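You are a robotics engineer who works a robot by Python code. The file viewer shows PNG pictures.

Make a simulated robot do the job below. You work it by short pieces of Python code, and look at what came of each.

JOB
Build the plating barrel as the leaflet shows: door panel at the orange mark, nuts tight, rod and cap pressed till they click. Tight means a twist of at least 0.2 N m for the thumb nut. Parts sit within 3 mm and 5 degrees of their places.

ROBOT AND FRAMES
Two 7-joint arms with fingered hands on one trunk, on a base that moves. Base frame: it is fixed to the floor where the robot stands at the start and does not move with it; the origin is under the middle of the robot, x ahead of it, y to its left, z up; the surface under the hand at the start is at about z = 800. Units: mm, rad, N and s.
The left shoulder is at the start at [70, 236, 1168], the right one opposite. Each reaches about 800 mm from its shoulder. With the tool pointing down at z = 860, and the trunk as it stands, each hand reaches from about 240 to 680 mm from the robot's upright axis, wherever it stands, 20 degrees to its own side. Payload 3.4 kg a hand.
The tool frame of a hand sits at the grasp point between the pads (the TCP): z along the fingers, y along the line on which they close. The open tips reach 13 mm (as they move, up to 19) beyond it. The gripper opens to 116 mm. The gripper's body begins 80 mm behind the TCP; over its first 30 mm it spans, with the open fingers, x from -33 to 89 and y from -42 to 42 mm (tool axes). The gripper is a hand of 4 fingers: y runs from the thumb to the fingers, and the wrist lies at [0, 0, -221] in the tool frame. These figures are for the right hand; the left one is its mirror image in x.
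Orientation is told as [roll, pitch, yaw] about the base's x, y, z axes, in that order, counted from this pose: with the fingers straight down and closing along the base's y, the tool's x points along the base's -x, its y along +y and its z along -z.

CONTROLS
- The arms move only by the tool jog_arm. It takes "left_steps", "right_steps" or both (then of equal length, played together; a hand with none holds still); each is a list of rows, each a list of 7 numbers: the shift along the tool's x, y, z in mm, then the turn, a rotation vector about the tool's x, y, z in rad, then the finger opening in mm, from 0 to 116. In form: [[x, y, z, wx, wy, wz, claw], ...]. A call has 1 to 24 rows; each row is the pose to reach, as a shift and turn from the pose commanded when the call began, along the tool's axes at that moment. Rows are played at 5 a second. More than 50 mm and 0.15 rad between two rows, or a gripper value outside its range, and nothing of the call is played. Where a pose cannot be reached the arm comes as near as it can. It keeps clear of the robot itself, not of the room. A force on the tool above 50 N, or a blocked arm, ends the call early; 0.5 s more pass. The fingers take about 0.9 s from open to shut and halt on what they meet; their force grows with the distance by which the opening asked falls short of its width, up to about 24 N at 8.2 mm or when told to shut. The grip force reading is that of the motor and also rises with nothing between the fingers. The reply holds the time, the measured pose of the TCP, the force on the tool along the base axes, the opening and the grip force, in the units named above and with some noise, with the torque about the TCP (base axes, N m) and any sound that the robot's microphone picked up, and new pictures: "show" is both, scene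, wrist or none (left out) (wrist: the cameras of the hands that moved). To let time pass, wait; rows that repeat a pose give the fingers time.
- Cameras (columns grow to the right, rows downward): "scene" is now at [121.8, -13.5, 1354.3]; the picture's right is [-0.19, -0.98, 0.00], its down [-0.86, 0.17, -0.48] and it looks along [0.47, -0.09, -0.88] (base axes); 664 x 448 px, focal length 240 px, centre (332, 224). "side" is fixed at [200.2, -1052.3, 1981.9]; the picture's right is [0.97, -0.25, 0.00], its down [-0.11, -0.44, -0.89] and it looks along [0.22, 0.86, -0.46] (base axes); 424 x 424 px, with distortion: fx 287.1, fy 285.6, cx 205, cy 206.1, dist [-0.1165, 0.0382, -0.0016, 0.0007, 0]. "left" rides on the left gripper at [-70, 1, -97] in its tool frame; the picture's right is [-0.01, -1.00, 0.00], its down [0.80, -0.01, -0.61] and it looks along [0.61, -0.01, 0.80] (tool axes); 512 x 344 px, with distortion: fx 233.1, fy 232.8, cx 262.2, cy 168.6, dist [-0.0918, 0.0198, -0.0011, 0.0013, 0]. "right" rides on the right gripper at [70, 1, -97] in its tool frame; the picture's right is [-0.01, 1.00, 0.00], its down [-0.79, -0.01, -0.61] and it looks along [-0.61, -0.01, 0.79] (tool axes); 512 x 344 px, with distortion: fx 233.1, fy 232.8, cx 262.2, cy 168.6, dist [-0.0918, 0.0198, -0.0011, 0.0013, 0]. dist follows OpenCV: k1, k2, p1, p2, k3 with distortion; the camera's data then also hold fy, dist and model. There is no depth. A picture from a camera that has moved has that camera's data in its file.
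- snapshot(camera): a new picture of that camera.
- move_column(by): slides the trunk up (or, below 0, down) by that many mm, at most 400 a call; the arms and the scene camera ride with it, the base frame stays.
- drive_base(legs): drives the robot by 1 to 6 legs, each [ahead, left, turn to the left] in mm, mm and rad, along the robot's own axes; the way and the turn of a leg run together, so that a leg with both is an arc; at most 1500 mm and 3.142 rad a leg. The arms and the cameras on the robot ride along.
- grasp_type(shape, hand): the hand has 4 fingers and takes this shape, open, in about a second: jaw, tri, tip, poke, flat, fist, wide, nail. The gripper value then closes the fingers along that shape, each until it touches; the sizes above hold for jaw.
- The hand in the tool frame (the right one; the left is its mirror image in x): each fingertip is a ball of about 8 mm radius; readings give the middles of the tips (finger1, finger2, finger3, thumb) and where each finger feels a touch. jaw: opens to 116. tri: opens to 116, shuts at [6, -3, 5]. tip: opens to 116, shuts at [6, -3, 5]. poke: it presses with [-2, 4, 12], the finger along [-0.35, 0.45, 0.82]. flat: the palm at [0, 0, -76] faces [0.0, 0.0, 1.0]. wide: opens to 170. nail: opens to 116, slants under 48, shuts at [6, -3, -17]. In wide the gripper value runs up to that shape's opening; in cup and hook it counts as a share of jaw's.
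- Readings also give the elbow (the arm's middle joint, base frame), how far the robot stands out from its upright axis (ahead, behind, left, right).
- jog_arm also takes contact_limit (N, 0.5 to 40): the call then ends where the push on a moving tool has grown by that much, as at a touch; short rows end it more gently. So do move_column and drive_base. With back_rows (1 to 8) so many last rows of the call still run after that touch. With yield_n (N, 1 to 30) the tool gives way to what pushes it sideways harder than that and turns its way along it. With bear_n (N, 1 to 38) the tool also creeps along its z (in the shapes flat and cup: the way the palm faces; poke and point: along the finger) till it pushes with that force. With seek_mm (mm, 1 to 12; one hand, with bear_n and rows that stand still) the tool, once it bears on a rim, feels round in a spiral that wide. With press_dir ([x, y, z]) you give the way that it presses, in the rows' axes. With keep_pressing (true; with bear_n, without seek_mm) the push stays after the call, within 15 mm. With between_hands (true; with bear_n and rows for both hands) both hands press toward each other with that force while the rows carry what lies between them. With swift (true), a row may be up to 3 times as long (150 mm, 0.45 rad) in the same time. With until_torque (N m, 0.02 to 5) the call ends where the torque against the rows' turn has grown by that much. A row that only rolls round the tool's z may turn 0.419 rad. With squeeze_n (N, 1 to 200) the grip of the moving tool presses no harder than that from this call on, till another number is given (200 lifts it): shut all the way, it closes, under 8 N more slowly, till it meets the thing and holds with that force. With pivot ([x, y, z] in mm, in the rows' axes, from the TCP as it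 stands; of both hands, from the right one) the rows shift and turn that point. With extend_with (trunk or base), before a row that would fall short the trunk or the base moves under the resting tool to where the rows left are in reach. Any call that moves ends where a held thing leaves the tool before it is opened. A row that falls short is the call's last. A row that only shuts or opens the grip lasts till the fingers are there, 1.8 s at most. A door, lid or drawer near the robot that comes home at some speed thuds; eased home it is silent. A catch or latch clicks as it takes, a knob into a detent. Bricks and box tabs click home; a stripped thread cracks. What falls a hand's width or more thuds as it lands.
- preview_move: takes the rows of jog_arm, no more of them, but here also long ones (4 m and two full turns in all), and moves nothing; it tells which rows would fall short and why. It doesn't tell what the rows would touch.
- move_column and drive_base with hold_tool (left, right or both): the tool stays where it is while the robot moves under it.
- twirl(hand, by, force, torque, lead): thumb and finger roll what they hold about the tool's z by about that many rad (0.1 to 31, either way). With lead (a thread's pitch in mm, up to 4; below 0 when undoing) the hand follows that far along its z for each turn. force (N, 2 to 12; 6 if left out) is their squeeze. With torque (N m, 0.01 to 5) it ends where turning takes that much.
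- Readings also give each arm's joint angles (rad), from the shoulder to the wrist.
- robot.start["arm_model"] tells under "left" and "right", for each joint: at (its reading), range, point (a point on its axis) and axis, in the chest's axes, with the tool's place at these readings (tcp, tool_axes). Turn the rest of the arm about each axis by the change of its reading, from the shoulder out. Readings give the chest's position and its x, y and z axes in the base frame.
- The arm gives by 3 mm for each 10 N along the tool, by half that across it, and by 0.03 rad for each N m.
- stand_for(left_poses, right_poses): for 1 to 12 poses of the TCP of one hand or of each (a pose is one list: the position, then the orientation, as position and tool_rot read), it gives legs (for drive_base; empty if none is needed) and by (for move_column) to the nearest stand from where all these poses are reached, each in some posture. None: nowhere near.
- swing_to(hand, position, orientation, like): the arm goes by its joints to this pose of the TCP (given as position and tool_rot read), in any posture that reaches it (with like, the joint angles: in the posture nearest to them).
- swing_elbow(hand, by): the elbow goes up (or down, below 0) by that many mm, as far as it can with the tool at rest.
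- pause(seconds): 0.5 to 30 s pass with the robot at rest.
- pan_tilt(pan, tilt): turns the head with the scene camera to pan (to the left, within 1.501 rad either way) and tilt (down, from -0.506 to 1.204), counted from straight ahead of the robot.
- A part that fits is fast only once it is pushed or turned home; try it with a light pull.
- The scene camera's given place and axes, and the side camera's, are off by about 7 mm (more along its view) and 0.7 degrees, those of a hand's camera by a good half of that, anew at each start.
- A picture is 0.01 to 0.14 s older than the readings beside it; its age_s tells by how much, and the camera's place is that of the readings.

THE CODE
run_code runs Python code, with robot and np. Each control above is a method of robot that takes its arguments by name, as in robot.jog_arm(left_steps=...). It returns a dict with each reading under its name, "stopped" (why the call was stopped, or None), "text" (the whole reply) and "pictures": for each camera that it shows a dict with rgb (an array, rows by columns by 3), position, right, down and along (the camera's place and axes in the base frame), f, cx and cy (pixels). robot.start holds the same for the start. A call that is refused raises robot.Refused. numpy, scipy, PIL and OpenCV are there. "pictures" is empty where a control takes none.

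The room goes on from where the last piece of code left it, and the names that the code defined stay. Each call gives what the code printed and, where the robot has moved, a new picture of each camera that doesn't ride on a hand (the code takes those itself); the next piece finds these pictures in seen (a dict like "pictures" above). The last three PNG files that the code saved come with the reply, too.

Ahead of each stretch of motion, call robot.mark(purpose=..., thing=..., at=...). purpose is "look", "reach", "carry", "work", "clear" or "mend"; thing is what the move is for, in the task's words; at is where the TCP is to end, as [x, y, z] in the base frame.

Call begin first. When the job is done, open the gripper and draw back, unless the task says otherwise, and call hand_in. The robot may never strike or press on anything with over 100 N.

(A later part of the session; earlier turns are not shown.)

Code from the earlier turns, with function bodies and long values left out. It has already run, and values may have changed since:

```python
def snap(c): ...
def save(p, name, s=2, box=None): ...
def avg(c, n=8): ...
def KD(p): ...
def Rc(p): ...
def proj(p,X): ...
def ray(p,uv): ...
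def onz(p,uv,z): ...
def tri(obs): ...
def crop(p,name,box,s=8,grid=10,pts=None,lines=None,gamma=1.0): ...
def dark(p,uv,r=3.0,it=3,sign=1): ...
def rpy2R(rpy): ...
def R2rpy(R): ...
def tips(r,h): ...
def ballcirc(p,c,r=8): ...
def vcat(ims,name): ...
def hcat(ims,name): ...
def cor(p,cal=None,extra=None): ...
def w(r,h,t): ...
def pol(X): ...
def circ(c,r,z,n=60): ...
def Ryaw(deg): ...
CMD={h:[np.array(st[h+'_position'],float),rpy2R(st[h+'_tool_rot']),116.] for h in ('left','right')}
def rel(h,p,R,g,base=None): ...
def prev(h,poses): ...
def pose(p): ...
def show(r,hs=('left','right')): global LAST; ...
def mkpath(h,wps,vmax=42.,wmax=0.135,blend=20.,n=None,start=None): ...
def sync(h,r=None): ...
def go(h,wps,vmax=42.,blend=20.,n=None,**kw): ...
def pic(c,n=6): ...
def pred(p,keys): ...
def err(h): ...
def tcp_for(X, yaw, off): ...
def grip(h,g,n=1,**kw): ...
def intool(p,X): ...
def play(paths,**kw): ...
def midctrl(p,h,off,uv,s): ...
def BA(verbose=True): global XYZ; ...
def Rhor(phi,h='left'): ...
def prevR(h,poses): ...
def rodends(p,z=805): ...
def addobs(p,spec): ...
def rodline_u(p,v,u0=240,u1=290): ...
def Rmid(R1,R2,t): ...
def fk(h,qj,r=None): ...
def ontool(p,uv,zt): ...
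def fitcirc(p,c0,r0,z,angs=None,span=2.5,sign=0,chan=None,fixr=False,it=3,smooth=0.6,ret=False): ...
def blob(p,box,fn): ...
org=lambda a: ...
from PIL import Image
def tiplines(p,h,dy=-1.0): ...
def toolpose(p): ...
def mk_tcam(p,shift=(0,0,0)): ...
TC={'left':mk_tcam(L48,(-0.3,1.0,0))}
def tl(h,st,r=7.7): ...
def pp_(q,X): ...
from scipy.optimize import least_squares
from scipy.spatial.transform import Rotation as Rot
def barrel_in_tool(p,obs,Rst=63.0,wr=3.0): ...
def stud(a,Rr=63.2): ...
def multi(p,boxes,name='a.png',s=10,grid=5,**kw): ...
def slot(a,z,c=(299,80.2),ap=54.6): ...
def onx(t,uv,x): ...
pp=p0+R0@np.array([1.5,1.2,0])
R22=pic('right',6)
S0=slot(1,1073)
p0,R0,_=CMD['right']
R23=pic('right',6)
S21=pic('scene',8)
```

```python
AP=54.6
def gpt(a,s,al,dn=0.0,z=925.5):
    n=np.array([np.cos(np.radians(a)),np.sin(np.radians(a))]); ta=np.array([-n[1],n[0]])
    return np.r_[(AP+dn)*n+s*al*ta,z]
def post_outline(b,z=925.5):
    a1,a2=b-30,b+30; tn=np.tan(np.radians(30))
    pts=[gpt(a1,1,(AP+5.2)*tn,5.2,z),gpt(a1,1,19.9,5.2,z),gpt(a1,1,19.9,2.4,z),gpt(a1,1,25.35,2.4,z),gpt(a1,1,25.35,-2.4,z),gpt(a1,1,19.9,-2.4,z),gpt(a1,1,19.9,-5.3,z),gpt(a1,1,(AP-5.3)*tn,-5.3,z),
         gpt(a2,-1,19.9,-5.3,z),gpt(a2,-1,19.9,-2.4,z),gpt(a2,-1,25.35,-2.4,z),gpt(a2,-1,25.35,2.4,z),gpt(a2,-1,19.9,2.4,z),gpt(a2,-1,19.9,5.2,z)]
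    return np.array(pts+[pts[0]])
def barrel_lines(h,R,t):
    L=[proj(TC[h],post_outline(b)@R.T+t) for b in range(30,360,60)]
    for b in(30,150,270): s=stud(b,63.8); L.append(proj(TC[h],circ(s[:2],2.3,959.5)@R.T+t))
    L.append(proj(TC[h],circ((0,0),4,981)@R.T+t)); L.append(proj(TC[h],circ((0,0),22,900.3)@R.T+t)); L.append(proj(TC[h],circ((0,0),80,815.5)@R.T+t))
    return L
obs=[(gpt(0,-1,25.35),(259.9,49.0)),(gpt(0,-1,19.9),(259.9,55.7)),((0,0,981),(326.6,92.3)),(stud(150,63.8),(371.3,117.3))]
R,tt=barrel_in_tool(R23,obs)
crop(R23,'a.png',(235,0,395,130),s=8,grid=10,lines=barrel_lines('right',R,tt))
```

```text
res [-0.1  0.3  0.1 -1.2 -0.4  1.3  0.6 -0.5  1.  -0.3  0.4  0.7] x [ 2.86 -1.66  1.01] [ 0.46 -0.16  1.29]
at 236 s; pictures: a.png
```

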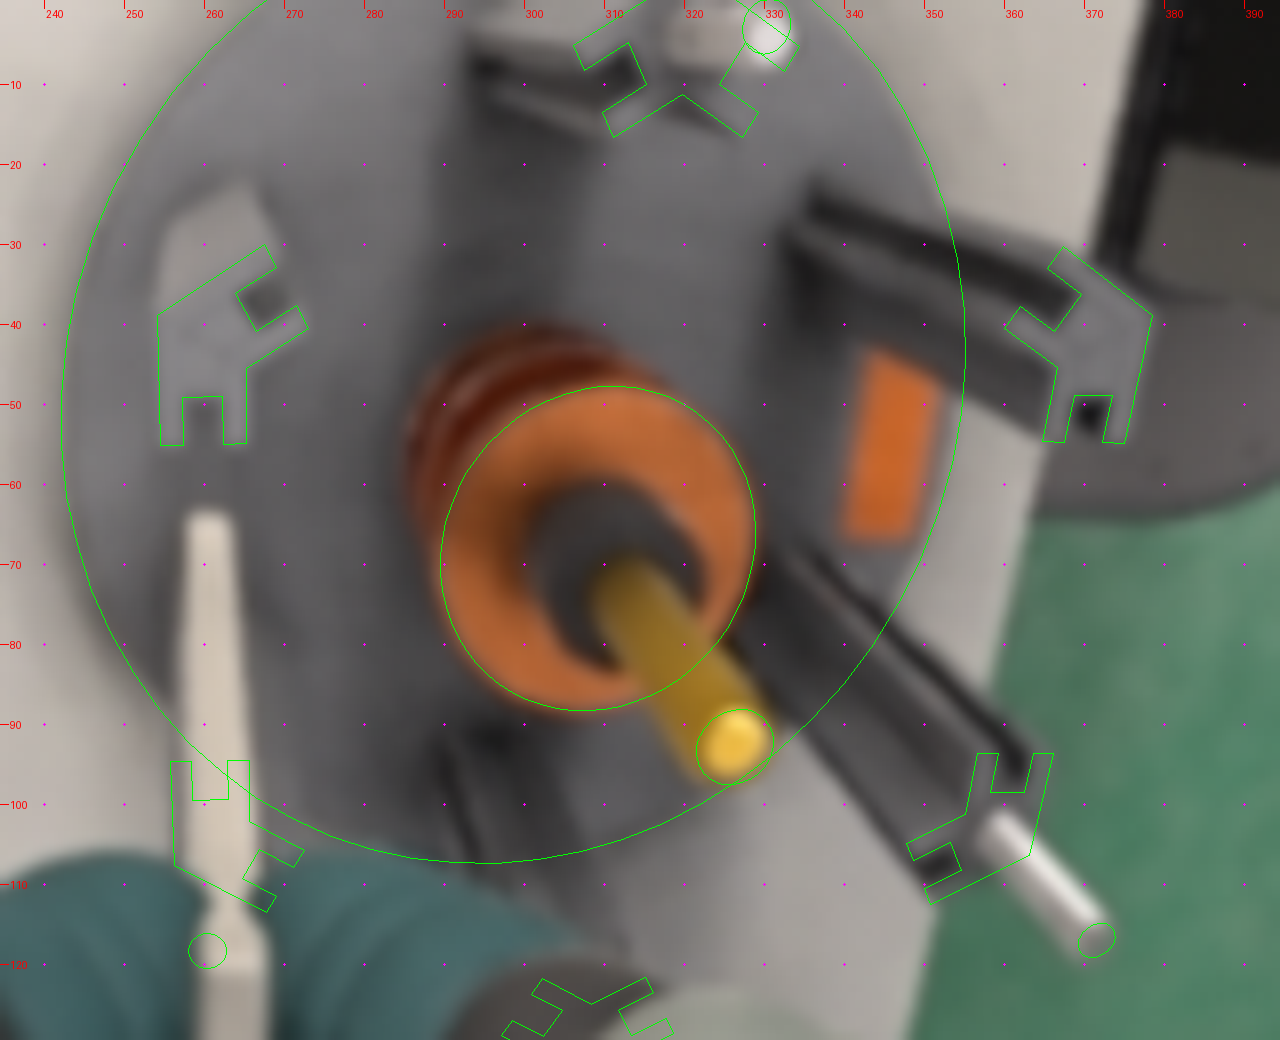

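```python
def panel_in_tool(nt,ft,nb,ztop=-3.8,H=110.0,W=49.2,h='right'):
    t=TC[h]
    def mk(x):
        R=Rot.from_rotvec(x[3:6]).as_matrix(); return R,np.array([x[0],x[1],ztop+x[2]])
    M=[((W/2,0,0),nt),((-W/2,0,0),ft),((W/2,0,H),nb)]
    def res(x):
        R,c=mk(x); e=[(proj(t,R@np.array(m)+c)[0]-uv)/0.4 for m,uv in M if uv is not None]
        return np.concatenate(e+[[x[2]/1.0,x[3]/0.1,x[4]/0.02,x[5]/0.03]])
    s=least_squares(res,np.zeros(6)); R,c=mk(s.x)
    print('panel res',s.fun.round(1),'top',c.round(2),'rot',np.degrees(s.x[3:]).round(2),'foot',(R@[0,0,H]+c).round(2))
    return R,c
def slot_in_tool(R,t,a,sgn):
    # frame like the panel's: x along the slot (toward tool +x), z down
    n=np.array([np.cos(np.radians(a)),np.sin(np.radians(a)),0]); ta=np.array([-n[1],n[0],0])
    x=R@ta; x=x*np.sign(x[0]); z=R@np.array([0,0,-1.]); y=np.cross(z,x)
    Rs=np.column_stack([x,y,z]); c=R@gpt(a,1,0)+t
    print('slot mouth',c.round(2),'rot',np.degrees(Rot.from_matrix(Rs).as_rotvec()).round(2))
    return Rs,c
Rp,cp=panel_in_tool((263.7,121.0),(261.9,199.7),(260.5,63.4))
obs+= [(gpt(180,1,25.35),(371.2,49.3)),(stud(270,63.8),(330.4,3.6)),((0,0,900.3),(309.3,68.6))]
R,tt=barrel_in_tool(R23,obs)
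Rs,cs=slot_in_tool(R,tt,0,1)
print('foot line at mouth height',(cp+Rp[:,2]*(cs[2]-cp[2])).round(2))
```

```text
panel res [-0.1 -0.3  0.1  0.6  0.  -0.2  1.2  0.1 -0.   0.9] top [-1.    0.71 -2.64] rot [ 0.62 -0.03  1.5 ] foot [ -1.04  -0.49 107.36]
res [ 0.2  0.4  0.4 -1.1 -0.5  1.7  0.2 -0.3 -0.1 -0.4  0.  -0.8 -0.   0.6  0.7 -0.4  0.4  1. ] x [ 2.6  -1.54  1.46] [ 0.31 -0.16  1.24]
slot mouth [  2.45  -0.08 147.4 ] rot [ 0.11 -0.25 -0.31]
foot line at mouth height [ -1.05  -0.92 147.4 ]
at 236 s; pictures: none, as the robot has not moved
```

```python
def align(h,Rp,cp,Rs,cs,gap,H=110.,kt=1.0,kr=1.0):
    p0,R0,_=CMD[h]
    dR=Rot.from_rotvec(kr*Rot.from_matrix(Rs@Rp.T).as_rotvec()).as_matrix()
    foot=cp+Rp[:,2]*H; goal=cs-Rs[:,2]*gap
    d=goal-foot; dz=Rs[:,2]*(d@Rs[:,2]); goal=foot+dz+kt*(d-dz)
    print('lateral',(d-dz).round(2),'down',(d@Rs[:,2]).round(1))
    dt=goal-dR@foot
    return p0+R0@dt,R0@dR
p1,R1=align('right',Rp,cp,Rs,cs,4.5)
p0,R0,_=CMD['right']; print(p0,p1,np.degrees(R2rpy(R1)))
r=play({'right':[(np.r_[p1[:2],z],R1,0) for z in(p0[2]-3,p0[2]-12,p0[2]-24,p1[2]+3,p1[2])]})
R24=pic('right',8)
crop(R24,'a.png',(235,0,415,150),s=7,grid=10)
```

```text
lateral [3.66 0.48 0.02] down 35.5
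[ 353.59   81.15 1073.  ] [ 354.25   77.24 1037.45] [ 0.51 -0.23 92.82]
t 237.6 stopped: None
  right pos [354.3, 77.4, 1038.1] rpy [ 0.69 -0.11 92.82] F [0.1, -0.8, -1.2] T [0.0, -0.01, 0.0] w 0.1 gf 16.0 
    tips [[18.0, 8.8, 3.3], [-18.5, 7.2, 4.5], [-19.4, -7.5, 2.9], [18.6, -5.6, 4.2]] 
    q [1.51, 0.077, -1.602, 1.707, -1.627, 1.539, 1.583] elb [345.1, -228.0, 1271.6]
  + right_touch : [[19.0, 2.7, 4.0], [-17.9, 1.9, 4.1], [-18.4, -2.1, 3.2], [18.4, -1.4, 4.1]]
  + right joints allow a turn about the tool's z of : [1.396, -4.538]
at 238 s; pictures: scene, side, a.png
```

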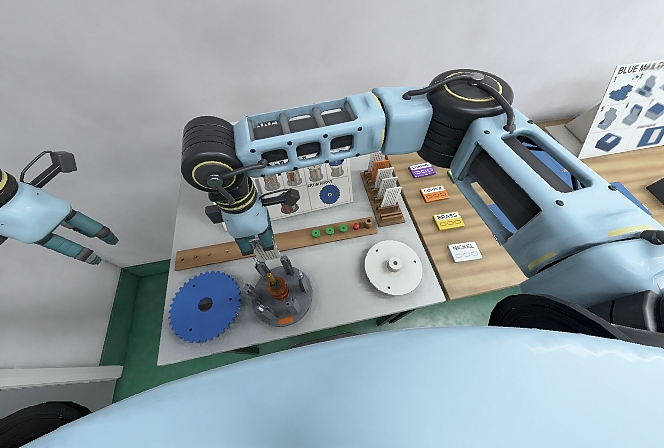

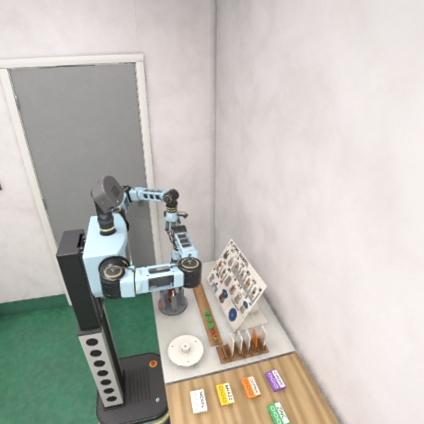

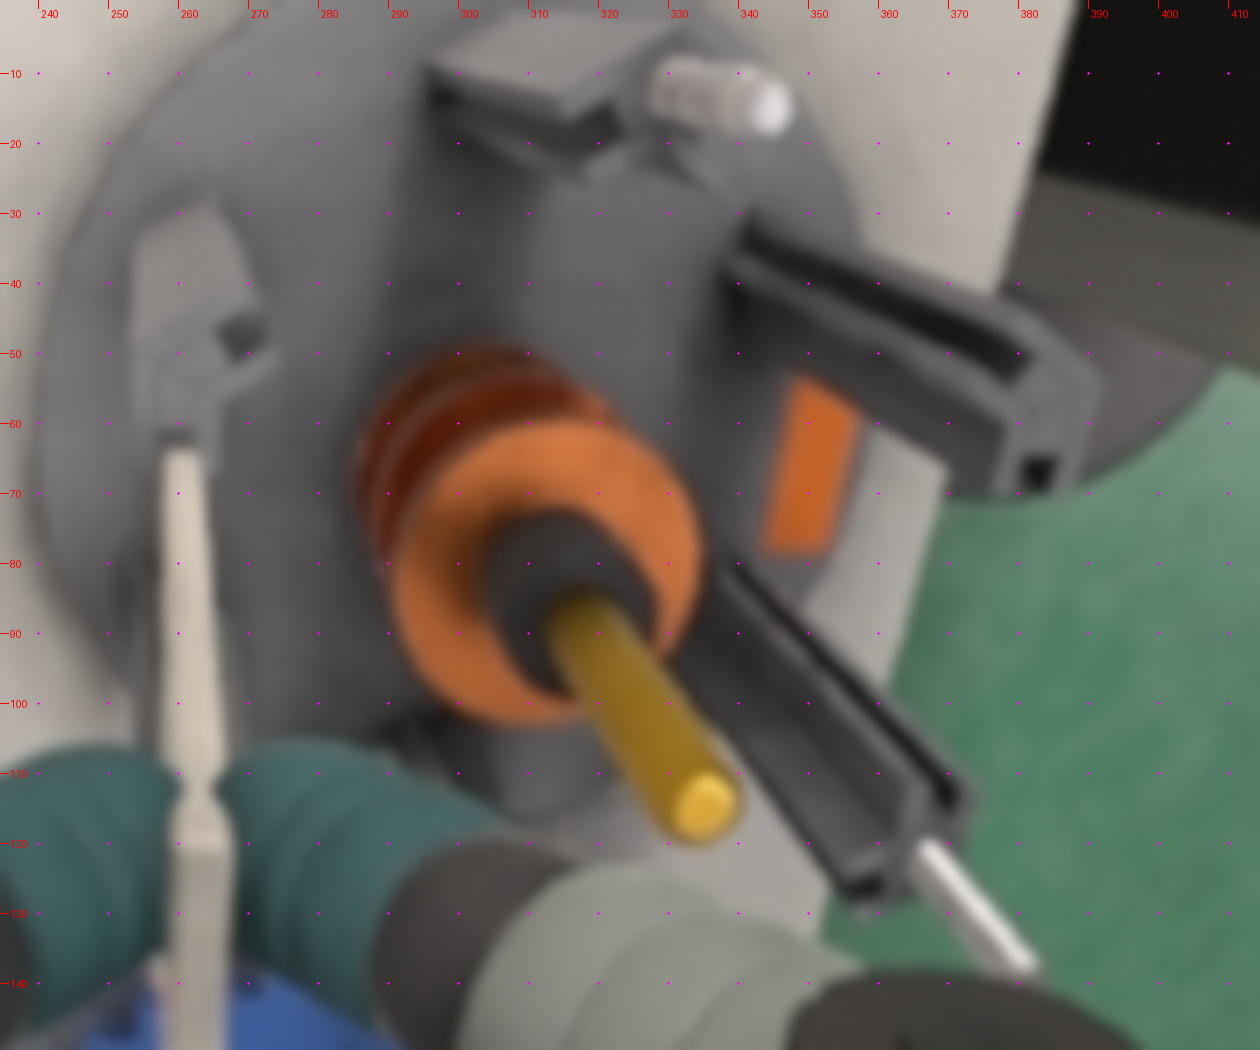

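```python
def stretch(p,box,lo=2,hi=98):
    q=dict(p); a=np.array(p['rgb'],float); sub=a[box[1]:box[3],box[0]:box[2]]
    l,h_=np.percentile(sub,lo),np.percentile(sub,hi); q['rgb']=np.clip((a-l)/(h_-l)*255,0,255).astype('uint8'); return q
obs=[(gpt(0,-1,25.35),(259.9,61.0)),((0,0,981),(335.5,114.8)),(gpt(180,1,25.35),(383.3,64.6)),(stud(270,63.8),(344.6,14.8)),((0,0,900.3),(312.7,82.0))]
R,tt=barrel_in_tool(R24,obs); Rs,cs=slot_in_tool(R,tt,0,1)
p1,R1=align('right',Rp,cp,Rs,cs,0)
crop(stretch(R24,(245,40,280,75),2,80),'a.png',(245,40,280,75),s=24,grid=5)
crop(R24,'b.png',(235,0,415,150),s=7,grid=10,lines=barrel_lines('right',R,tt))
g=np.array(R24['rgb'],float).mean(2)
print(np.round(g[56:68,252:269]).astype(int))
```

```text
res [ 0.7 -0.7 -0.1  1.9 -0.8 -0.  -0.5 -1.4  0.9  0.6  0.1 -0.6  0.4  1.5] x [2.86 0.25 2.26] [ 0.06 -0.3   1.16]
slot mouth [ -1.17  -0.77 114.58] rot [0.99 0.05 1.66]
lateral [-0.15 -0.16 -0.  ] down 7.2
[[109 114 124 127 125 122 125 127 127 126 124 123 124 124 122 118 111]
 [109 114 123 126 123 121 124 126 126 125 124 124 125 122 116 106 100]
 [109 113 121 124 122 119 123 125 124 123 123 124 125 123 112  99  95]
 [111 113 119 122 120 118 121 123 122 121 121 123 125 122 111  96  92]
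 [110 112 115 118 116 113 114 116 115 114 116 120 123 121 108  94  90]
 [111 110 113 114 111 103  99  99  99 100 106 116 122 118 107  93  90]
 [111 109 110 111 107  97  90  89  89  92 101 113 120 117 106  93  89]
 [110 108 108 109 106  97  94 100 104 106 111 117 121 118 105  93  90]
 [109 106 107 107 104  99 110 131 142 144 140 132 126 119 106  93  90]
 [106 104 104 105 102 103 128 159 175 177 171 151 132 120 106  93  90]
 [105 102 101 101  99 104 135 171 187 190 184 161 135 119 104  93  90]
 [104 100  97  96  95 103 136 174 189 192 188 165 133 112 100  93  91]]
at 238 s; pictures: a.png, b.png
```

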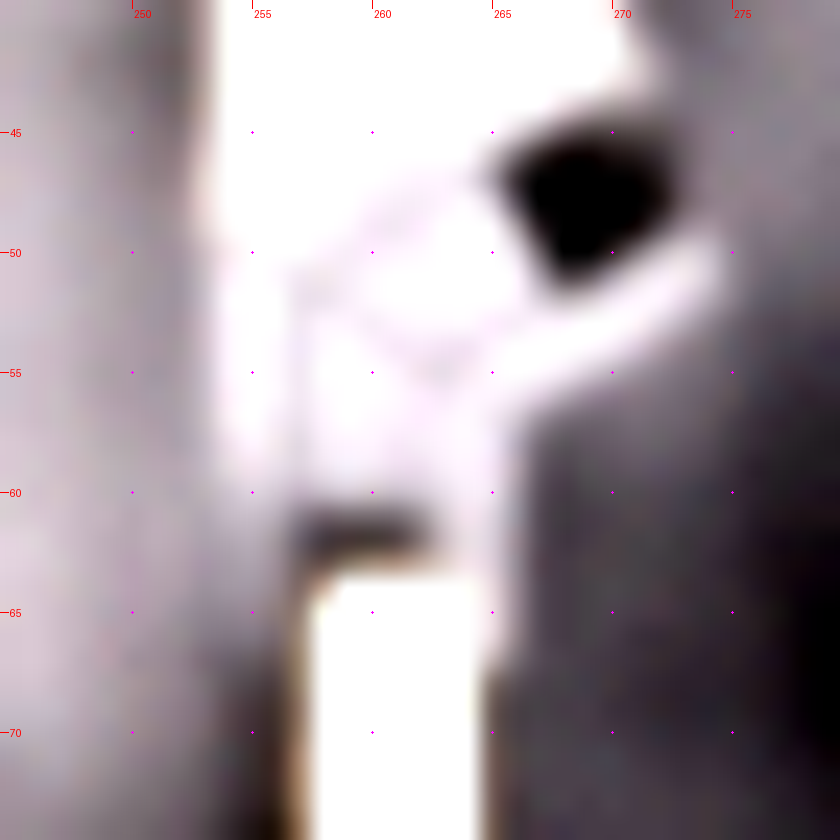

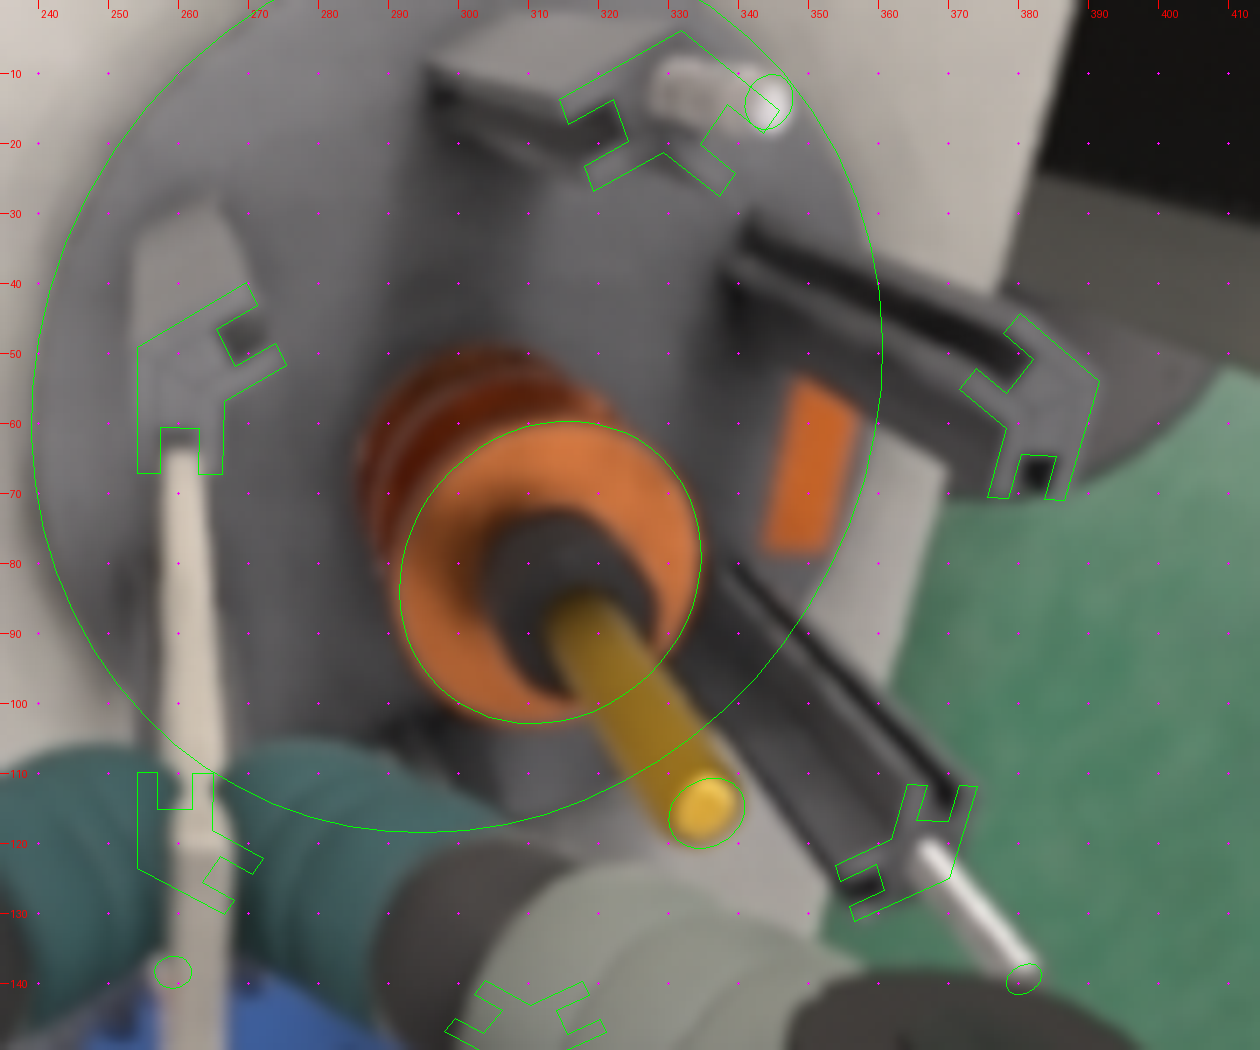

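```python
p0,R0,_=CMD['right']
pp=p0+R0@np.array([-0.1,-0.7,0])
r=play({'right':[(pp+[0,0,-dz],R0,0) for dz in(1.5,3.5,5.5,7.5,9.5,12,16)]},contact_limit=2.5)
R25=pic('right',6)
crop(R25,'a.png',(235,30,305,130),s=10,grid=10)
```

```text
t 239.6 stopped: None
  right pos [355.2, 77.4, 1023.0] rpy [ 0.69 -0.11 92.82] F [-0.3, -0.1, -0.5] T [0.01, 0.02, -0.01] w 0.1 gf 16.0 
    tips [[18.0, 8.8, 3.3], [-18.5, 7.2, 4.5], [-19.4, -7.5, 2.9], [18.6, -5.6, 4.2]] 
    q [1.485, 0.073, -1.632, 1.696, -1.655, 1.513, 1.578] elb [341.5, -227.5, 1267.8]
  + right_touch : [[18.7, 3.5, 3.8], [-18.3, 2.7, 4.0], [-18.7, -1.4, 3.0], [17.1, -1.0, 3.6]]
  + right joints allow a turn about the tool's z of : [1.396, -4.538]
at 240 s; pictures: scene, side, a.png
```

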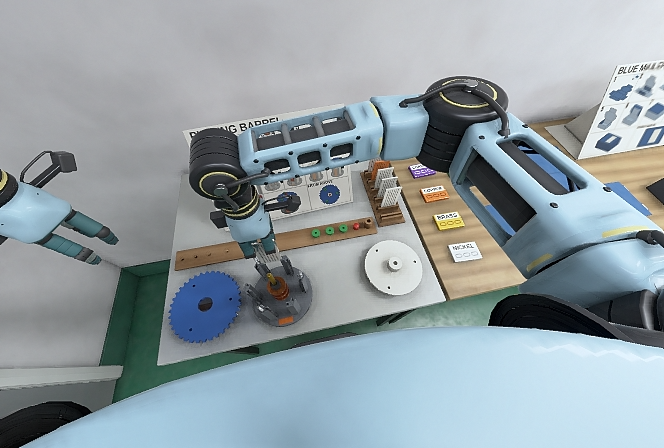

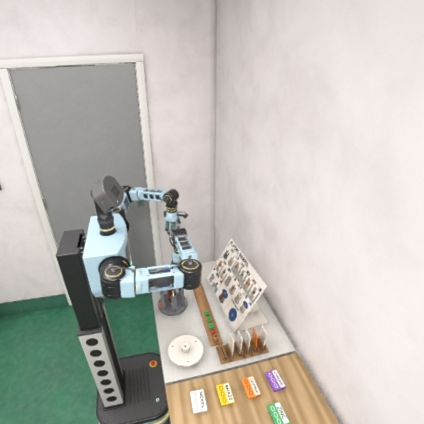

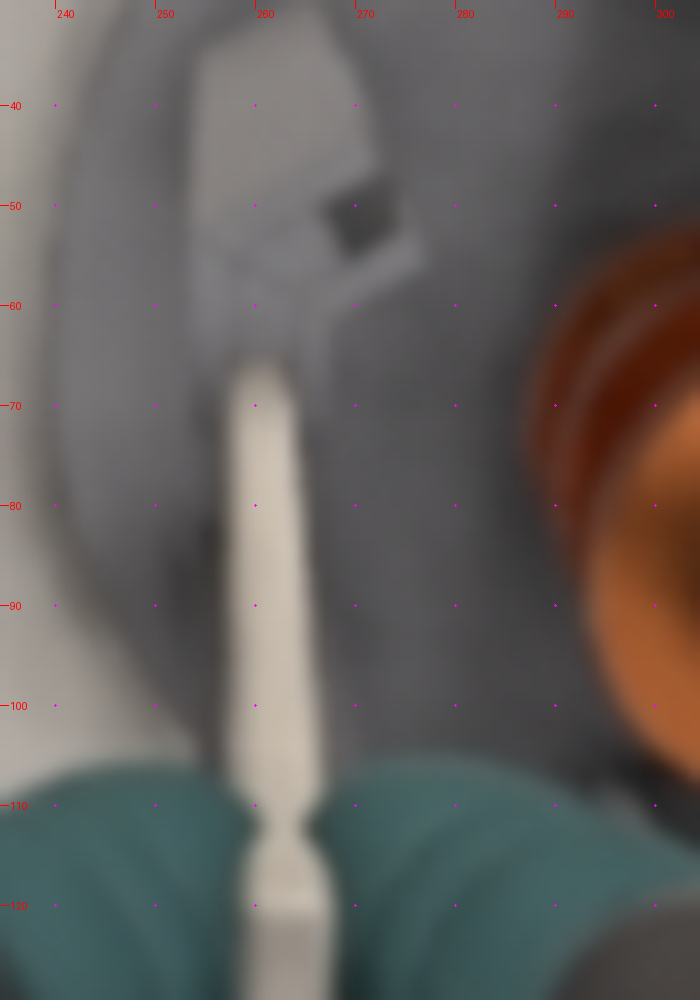

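```python
p0,R0,_=CMD['right']
zs=list(np.arange(p0[2]-9,945,-9.5))+[941.5]
r=play({'right':[(np.r_[p0[:2],z],R0,0) for z in zs]},contact_limit=4)
R26=pic('right',4)
Image.fromarray(np.clip(R26['rgb'],0,255).astype('uint8')).resize((1024,688),Image.LANCZOS).save('b.png')
```

```text
t 243.3 stopped: None
  right pos [355.3, 78.3, 943.6] rpy [ 0.8  -0.17 92.82] F [-1.1, -0.9, 0.2] T [-0.01, 0.0, -0.03] w 0.1 gf 16.5 
    tips [[18.0, 8.8, 3.3], [-18.5, 7.2, 4.5], [-19.4, -7.5, 2.9], [18.6, -5.6, 4.2]] 
    q [1.361, 0.049, -1.759, 1.611, -1.78, 1.382, 1.552] elb [339.6, -219.7, 1224.4]
  + right_touch : [[18.6, 2.8, 4.7], [-18.2, 1.5, 3.2], [-18.8, -1.8, 2.5], [18.0, -1.1, 4.1]]
  + right joints allow a turn about the tool's z of : [1.92, -4.538]
at 243 s; pictures: scene, side, b.png
```

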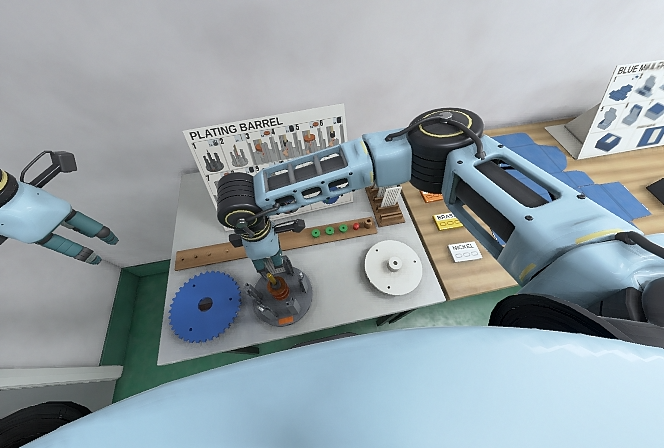

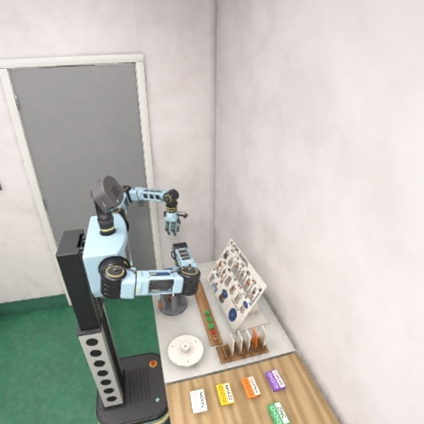

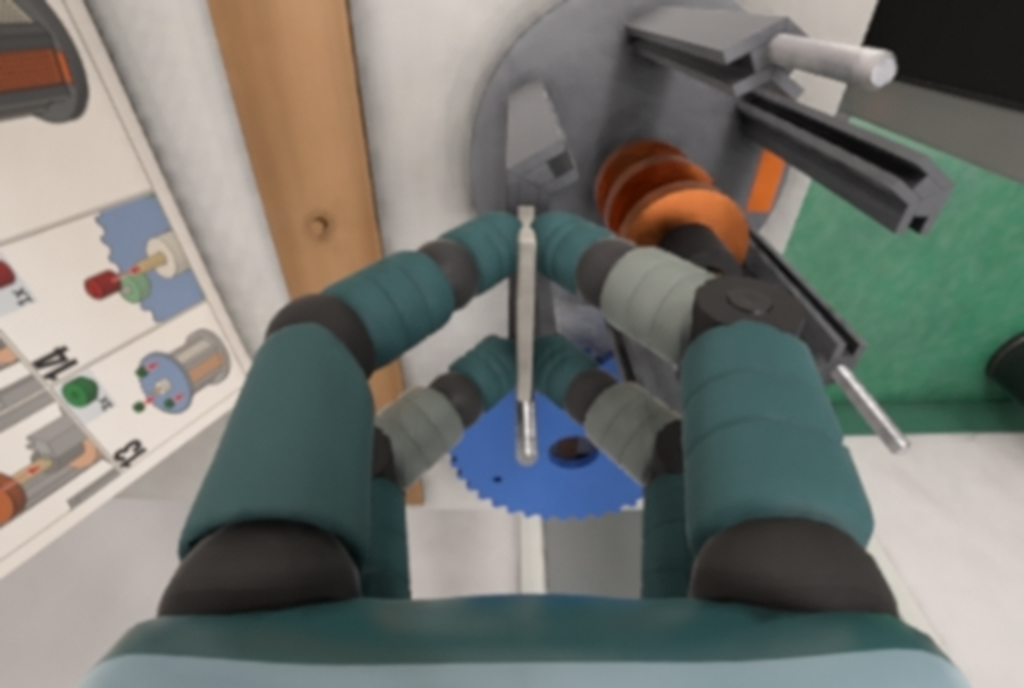

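```python
p0,R0,_=CMD['right']
robot.mark(purpose='clear',thing='first white panel',at=[355,78,1000])
r=play({'right':[(p0,R0,13),(p0,R0,13),(p0+[0,0,8],R0,13),(p0+[0,0,30],R0,14),(p0+[0,0,55],R0,16)]})
print([l for l in r['text'].split('\n') if 'sound' in l.lower() or 'hear' in l.lower()])
R27=pic('right',6)
crop(R27,'a.png',(215,20,395,190),s=6,grid=10)
```

```text
t 245.5 stopped: None
  right pos [353.7, 77.3, 996.7] rpy [ 0.63 -0.17 92.82] F [0.5, 0.2, 0.1] T [0.01, 0.03, -0.01] w 15.7 gf 0.1 
    tips [[19.3, 15.7, 5.5], [-19.7, 15.8, 5.0], [-18.9, -16.4, 4.5], [19.1, -16.1, 4.4]] 
    q [1.445, 0.075, -1.672, 1.689, -1.7, 1.471, 1.578] elb [341.5, -225.4, 1252.9]
  + right joints allow a turn about the tool's z of : [1.396, -4.538]
[]
at 245 s; pictures: scene, side, a.png
```

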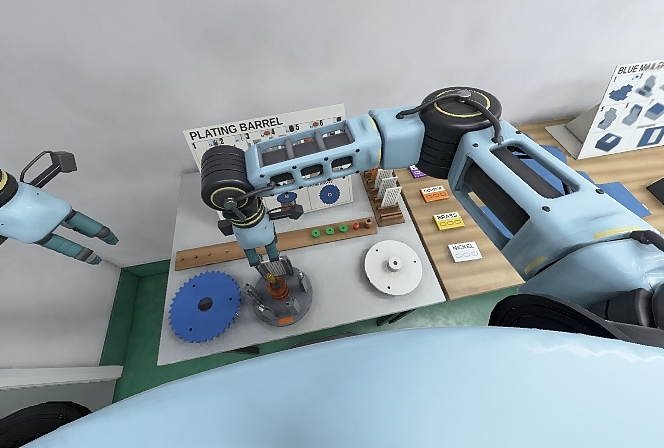

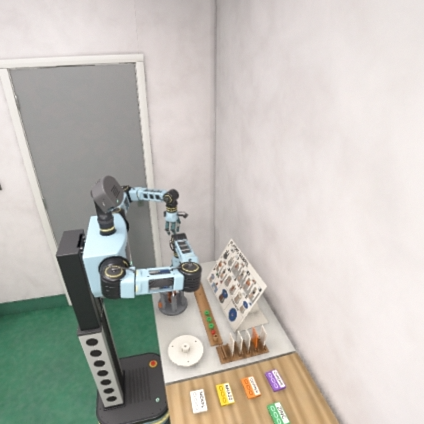

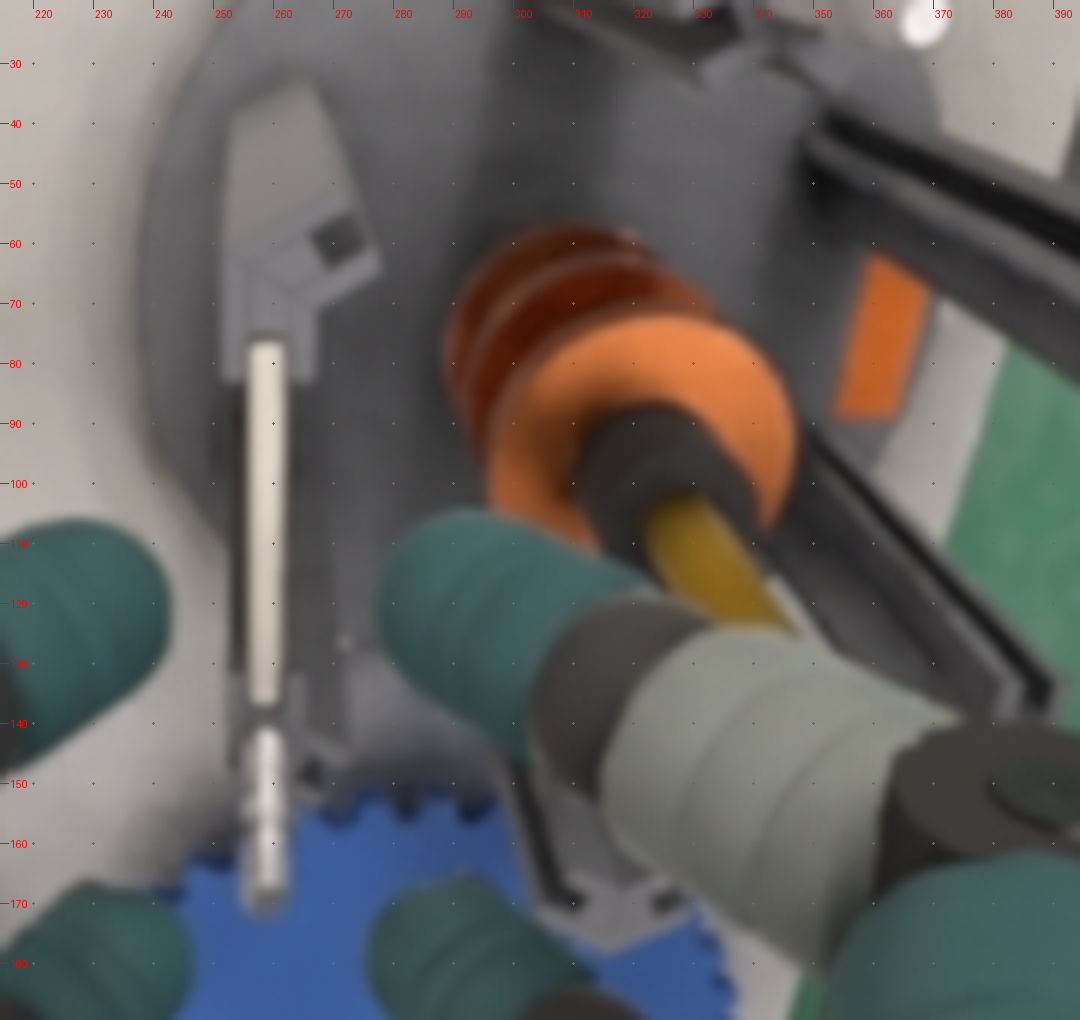

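```python
robot.mark(purpose='reach',thing='second white panel',at=[510,-285,912])
r=go('right',[((375,20,1008),92,16),((505,-270,990),90,16),((510.0,-285.3,943),90,16)],vmax=44,blend=35)
R28=pic('right',6)
crop(R28,'a.png',(150,20,330,200),s=6,grid=10,gamma=1.3)
```

```text
t 249.1 stopped: None
  right pos [509.9, -284.2, 943.2] rpy [ 0.06  0.   90.01] F [0.4, 0.2, 0.3] T [0.01, -0.03, -0.02] w 15.7 gf 0.1 
    tips [[19.3, 15.7, 5.5], [-19.7, 15.8, 5.0], [-18.9, -16.4, 4.5], [19.1, -16.1, 4.4]] 
    q [1.389, 0.911, -1.698, 1.529, -1.676, 1.297, 0.639] elb [256.7, -435.5, 1251.4]
  + right joints allow a turn about the tool's z of : [2.269, -3.491]
  cmd [ 510.  -285.3  943. ] [ 0.  0. 90.] err [-0.1  1.1  0.2] [-0.    0.06  0.01]
at 249 s; pictures: scene, side, a.png
```

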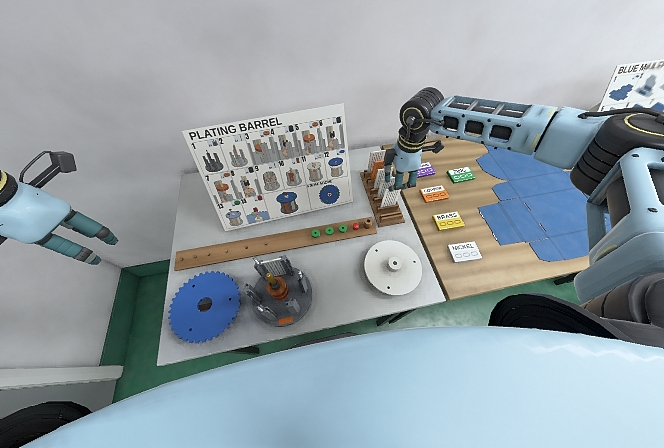

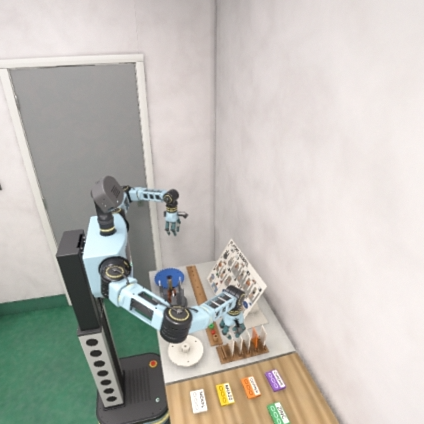

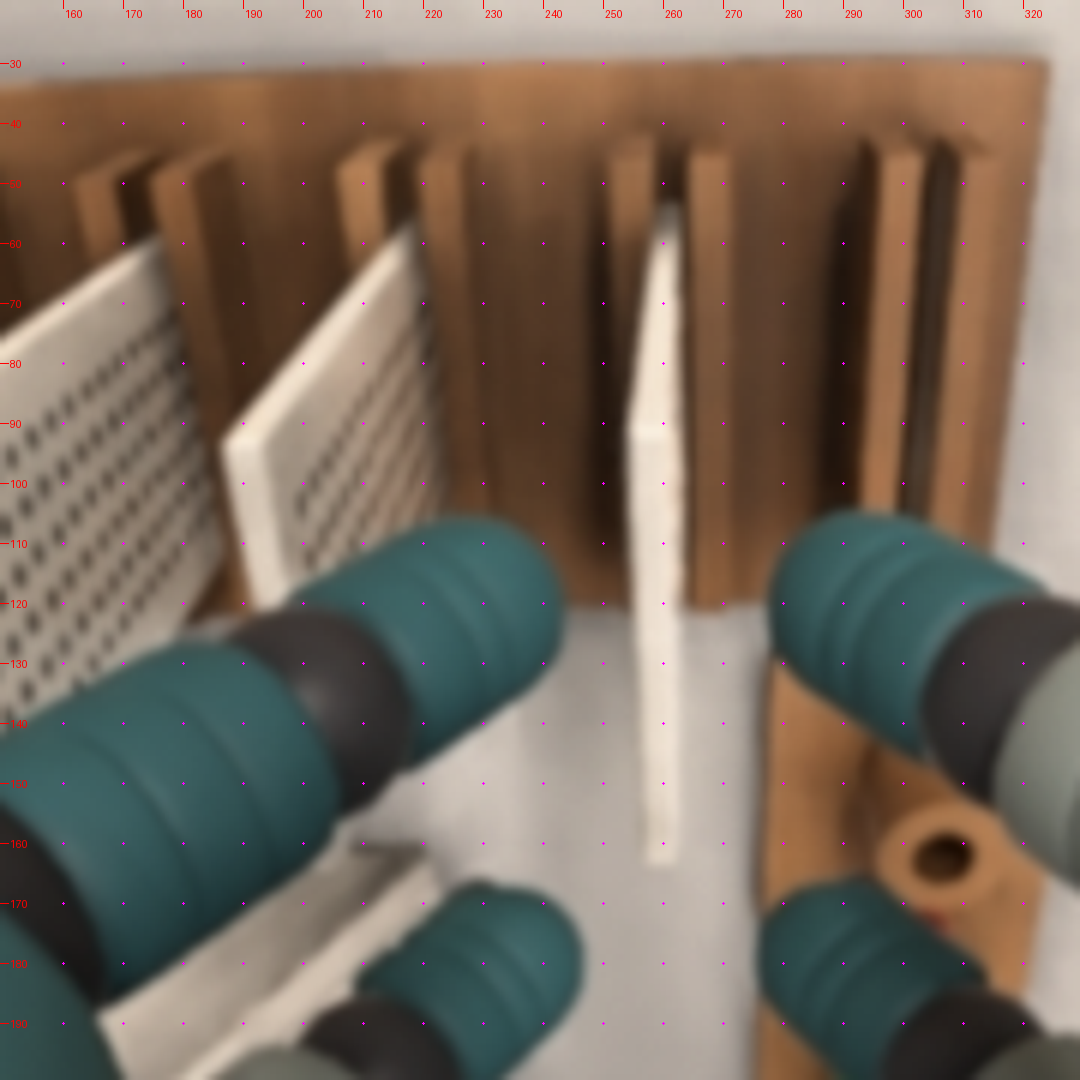

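```python
t=TC['right']; z=943.2-915.8
a,b,c=onz(t,(258.3,91.3),z)[0],onz(t,(259.8,163.6),z)[0],onz(t,(260.8,53.3),z+109)[0]; print(a.round(2),b.round(2),c.round(2))
p0,R0,_=CMD['right']
pp=p0+R0@np.array([1.0,0.2,0])
r=play({'right':[(np.r_[pp[:2],z],R0,g) for z,g in((935,14),(925,12),(916,12),(912,12))]+[(np.r_[pp[:2],912],R0,0)]*2},squeeze_n=16)
R29=pic('right',4)
crop(R29,'a.png',(150,20,330,220),s=5,grid=10,gamma=1.3)
print(prevR('right',[((500,-275,1000),88),(slot(301,1075),31),(slot(301,940),31)]))
```

```text
[26.82 -1.14 27.4 ] [-21.71  -1.09  27.4 ] [ 26.09   0.52 136.4 ]
t 251.5 stopped: None
  right pos [510.3, -284.7, 911.4] rpy [ 0.17  0.   90.01] F [0.2, 0.8, -0.3] T [0.01, -0.02, -0.02] w 0.3 gf 15.7 
    tips [[19.4, 6.9, 4.0], [-18.5, 6.9, 3.9], [-19.3, -7.3, 3.9], [19.1, -7.1, 3.4]] 
    q [1.33, 0.878, -1.712, 1.466, -1.698, 1.232, 0.621] elb [257.3, -427.9, 1237.2]
  + left_mean force : [-0.12, -0.04, -0.16]
  + right_mean force : [0.08, 0.22, -0.02]
  + right_touch : [[19.3, 1.9, 4.1], [-18.4, 1.5, 4.0], [-19.4, -1.7, 4.0], [18.7, -1.4, 3.3]]
  + right joints allow a turn about the tool's z of : [2.269, -3.491]
every row is in reach
right fingertips at the last pose, as now bent (base frame): [[308.0, 30.0, 937.0], [340.0, 50.0, 937.0], [347.0, 38.0, 937.0], [315.0, 18.0, 937.0]]
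at 252 s; pictures: scene, side, a.png
```

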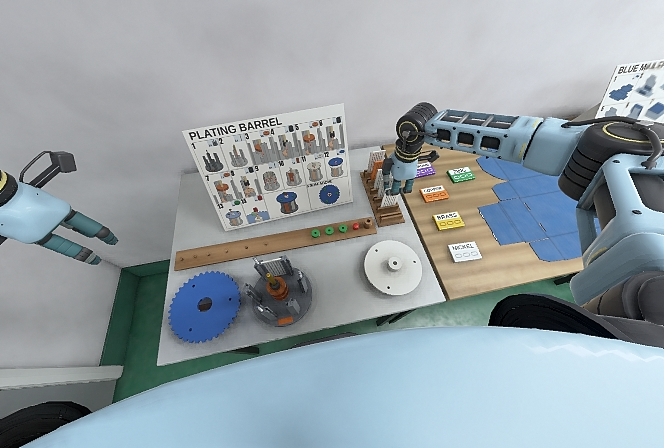

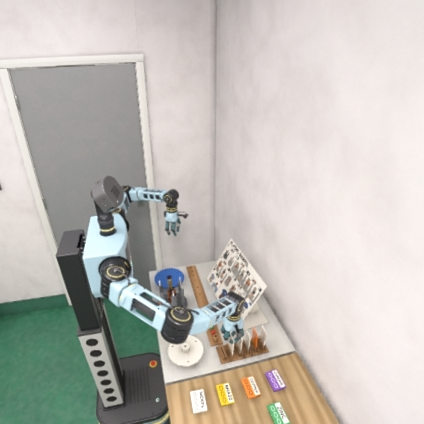

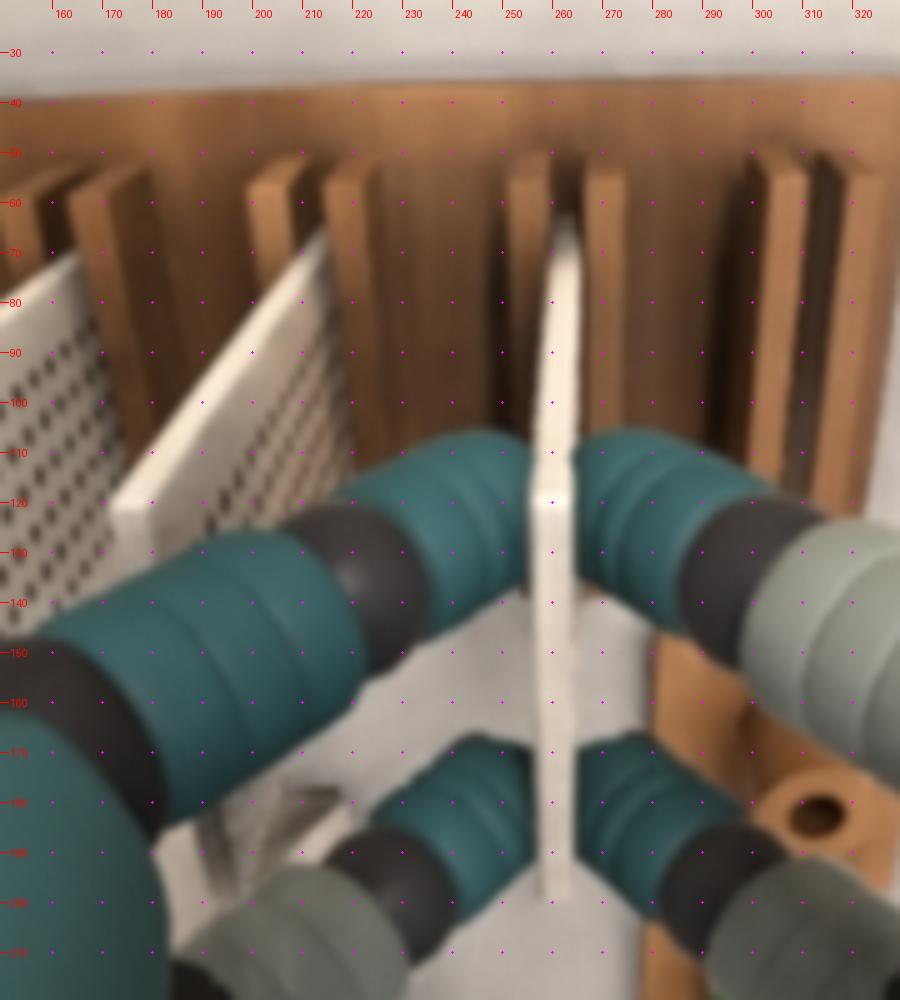

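```python
CB=(299.8,79.0)
def carry_panel(a,yaw,via,zend=1071):
    S=slot(a+1.2,zend,CB); p0,R0,_=CMD['right']
    pre=[(p0+[0,0,dz],R0,0) for dz in(4,12,24)]
    wps=via+[(S,yaw,0)]
    return play({'right':pre+mkpath('right',wps,vmax=36,blend=40,start=(p0+[0,0,24],R0,0))})
S=slot(301.2,1071,CB)
robot.mark(purpose='carry',thing='second white panel',at=[round(S[0]),round(S[1]),942])
p0=CMD['right'][0]
r=carry_panel(300,31.2,[((p0[0]-2,p0[1]+2,985),90,0),((420,-130,1075),60,0),((S[0]+10,S[1]-18,1080),34,0)])
R30=pic('right',8)
crop(R30,'a.png',(135,0,315,210),s=6,grid=10)
```

```text
t 256.1 stopped: None
  right pos [328.5, 33.8, 1072.5] rpy [ 0.   -0.17 31.11] F [-0.4, -0.8, -0.1] T [-0.03, 0.01, -0.04] w 0.3 gf 15.9 
    tips [[19.4, 6.9, 4.0], [-18.5, 6.9, 3.9], [-19.3, -7.3, 3.9], [19.1, -7.1, 3.4]] 
    q [1.597, 0.239, -1.59, 1.962, -1.557, 1.548, 2.751] elb [342.5, -276.2, 1300.0]
  + right_touch : [[19.6, 2.1, 3.9], [-19.1, 2.4, 5.2], [-18.9, -2.2, 3.7], [19.0, -2.1, 3.9]]
  + right joints allow a turn about the tool's z of : [0.175, -5.585]
at 256 s; pictures: scene, side, a.png
```

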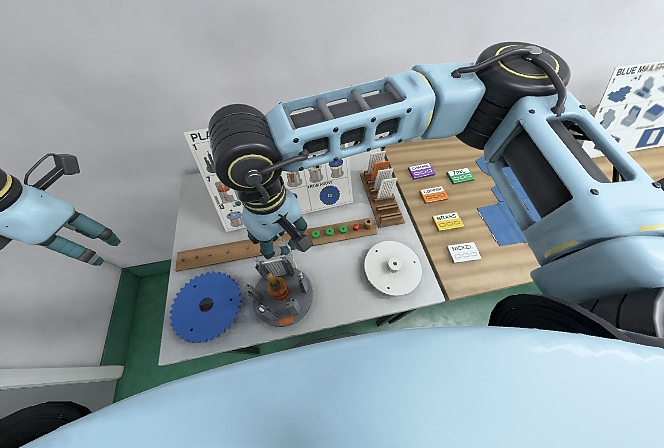

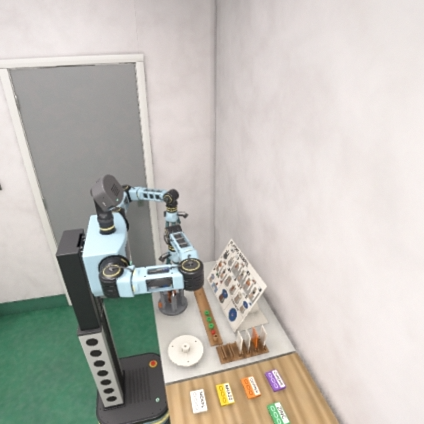

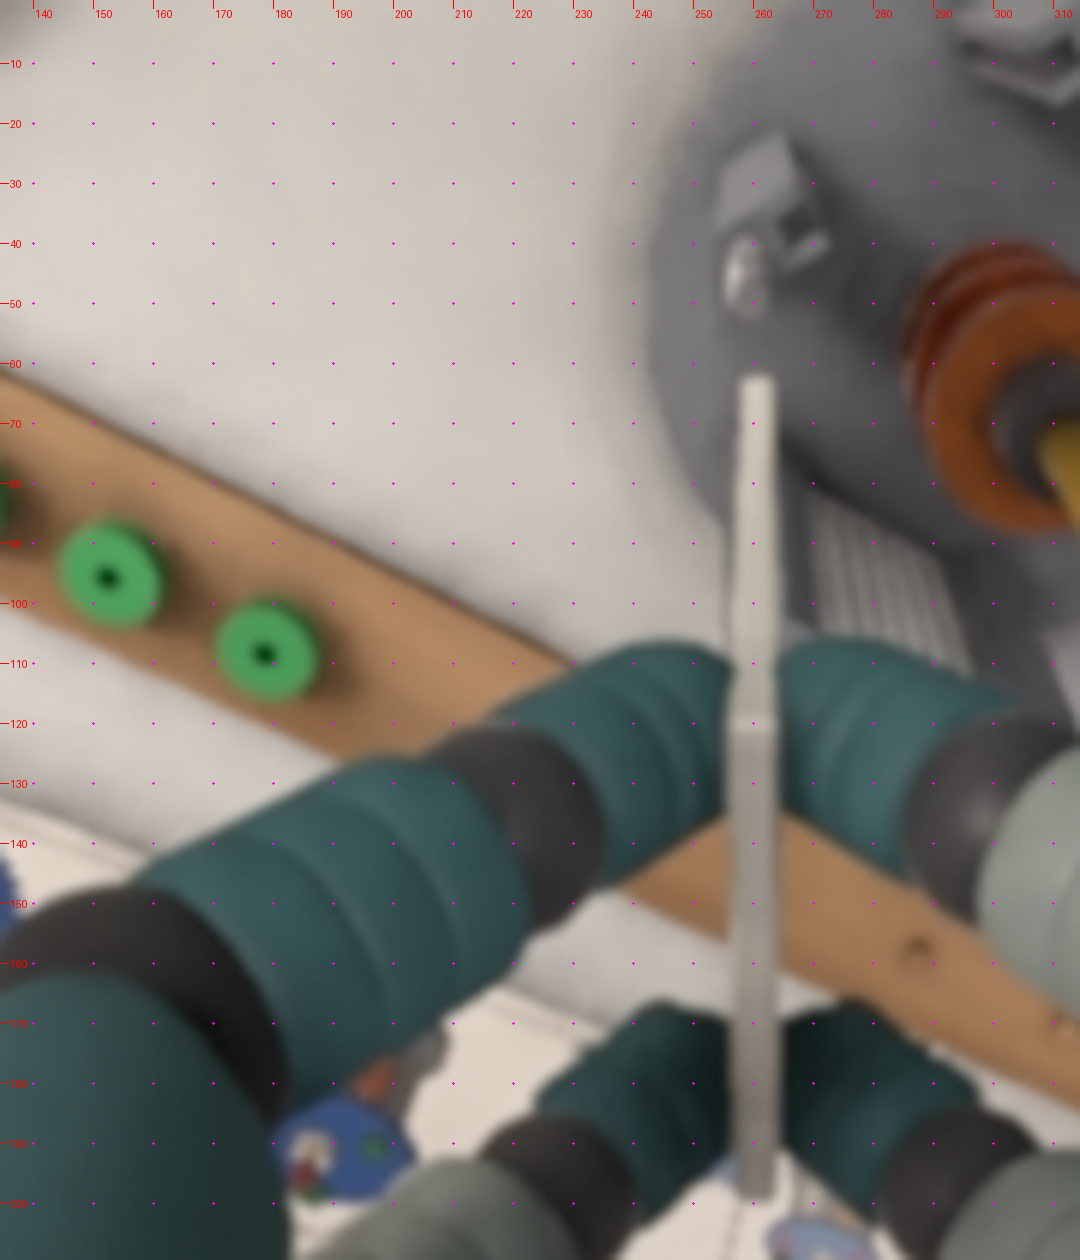

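```python
def barrel_prior(p,c=None,yaw=1.2):
    c=CB if c is None else c
    h=p['cam']; st=p['st']; Rm=rpy2R(st[h+'_tool_rot']); pm=np.array(st[h+'_position'])
    return Rm.T@Rot.from_euler('z',yaw,degrees=True).as_matrix(), Rm.T@(np.array([c[0],c[1],-1.5])-pm)
R,tt=barrel_prior(R30)
crop(R30,'a.png',(235,0,395,130),s=9,grid=10,lines=barrel_lines('right',R,tt))
multi(R30,[(245,30,275,75),(245,105,275,135),(245,185,275,210)],name='b.png',s=16)
```

```text
at 256 s; pictures: a.png, b.png
```

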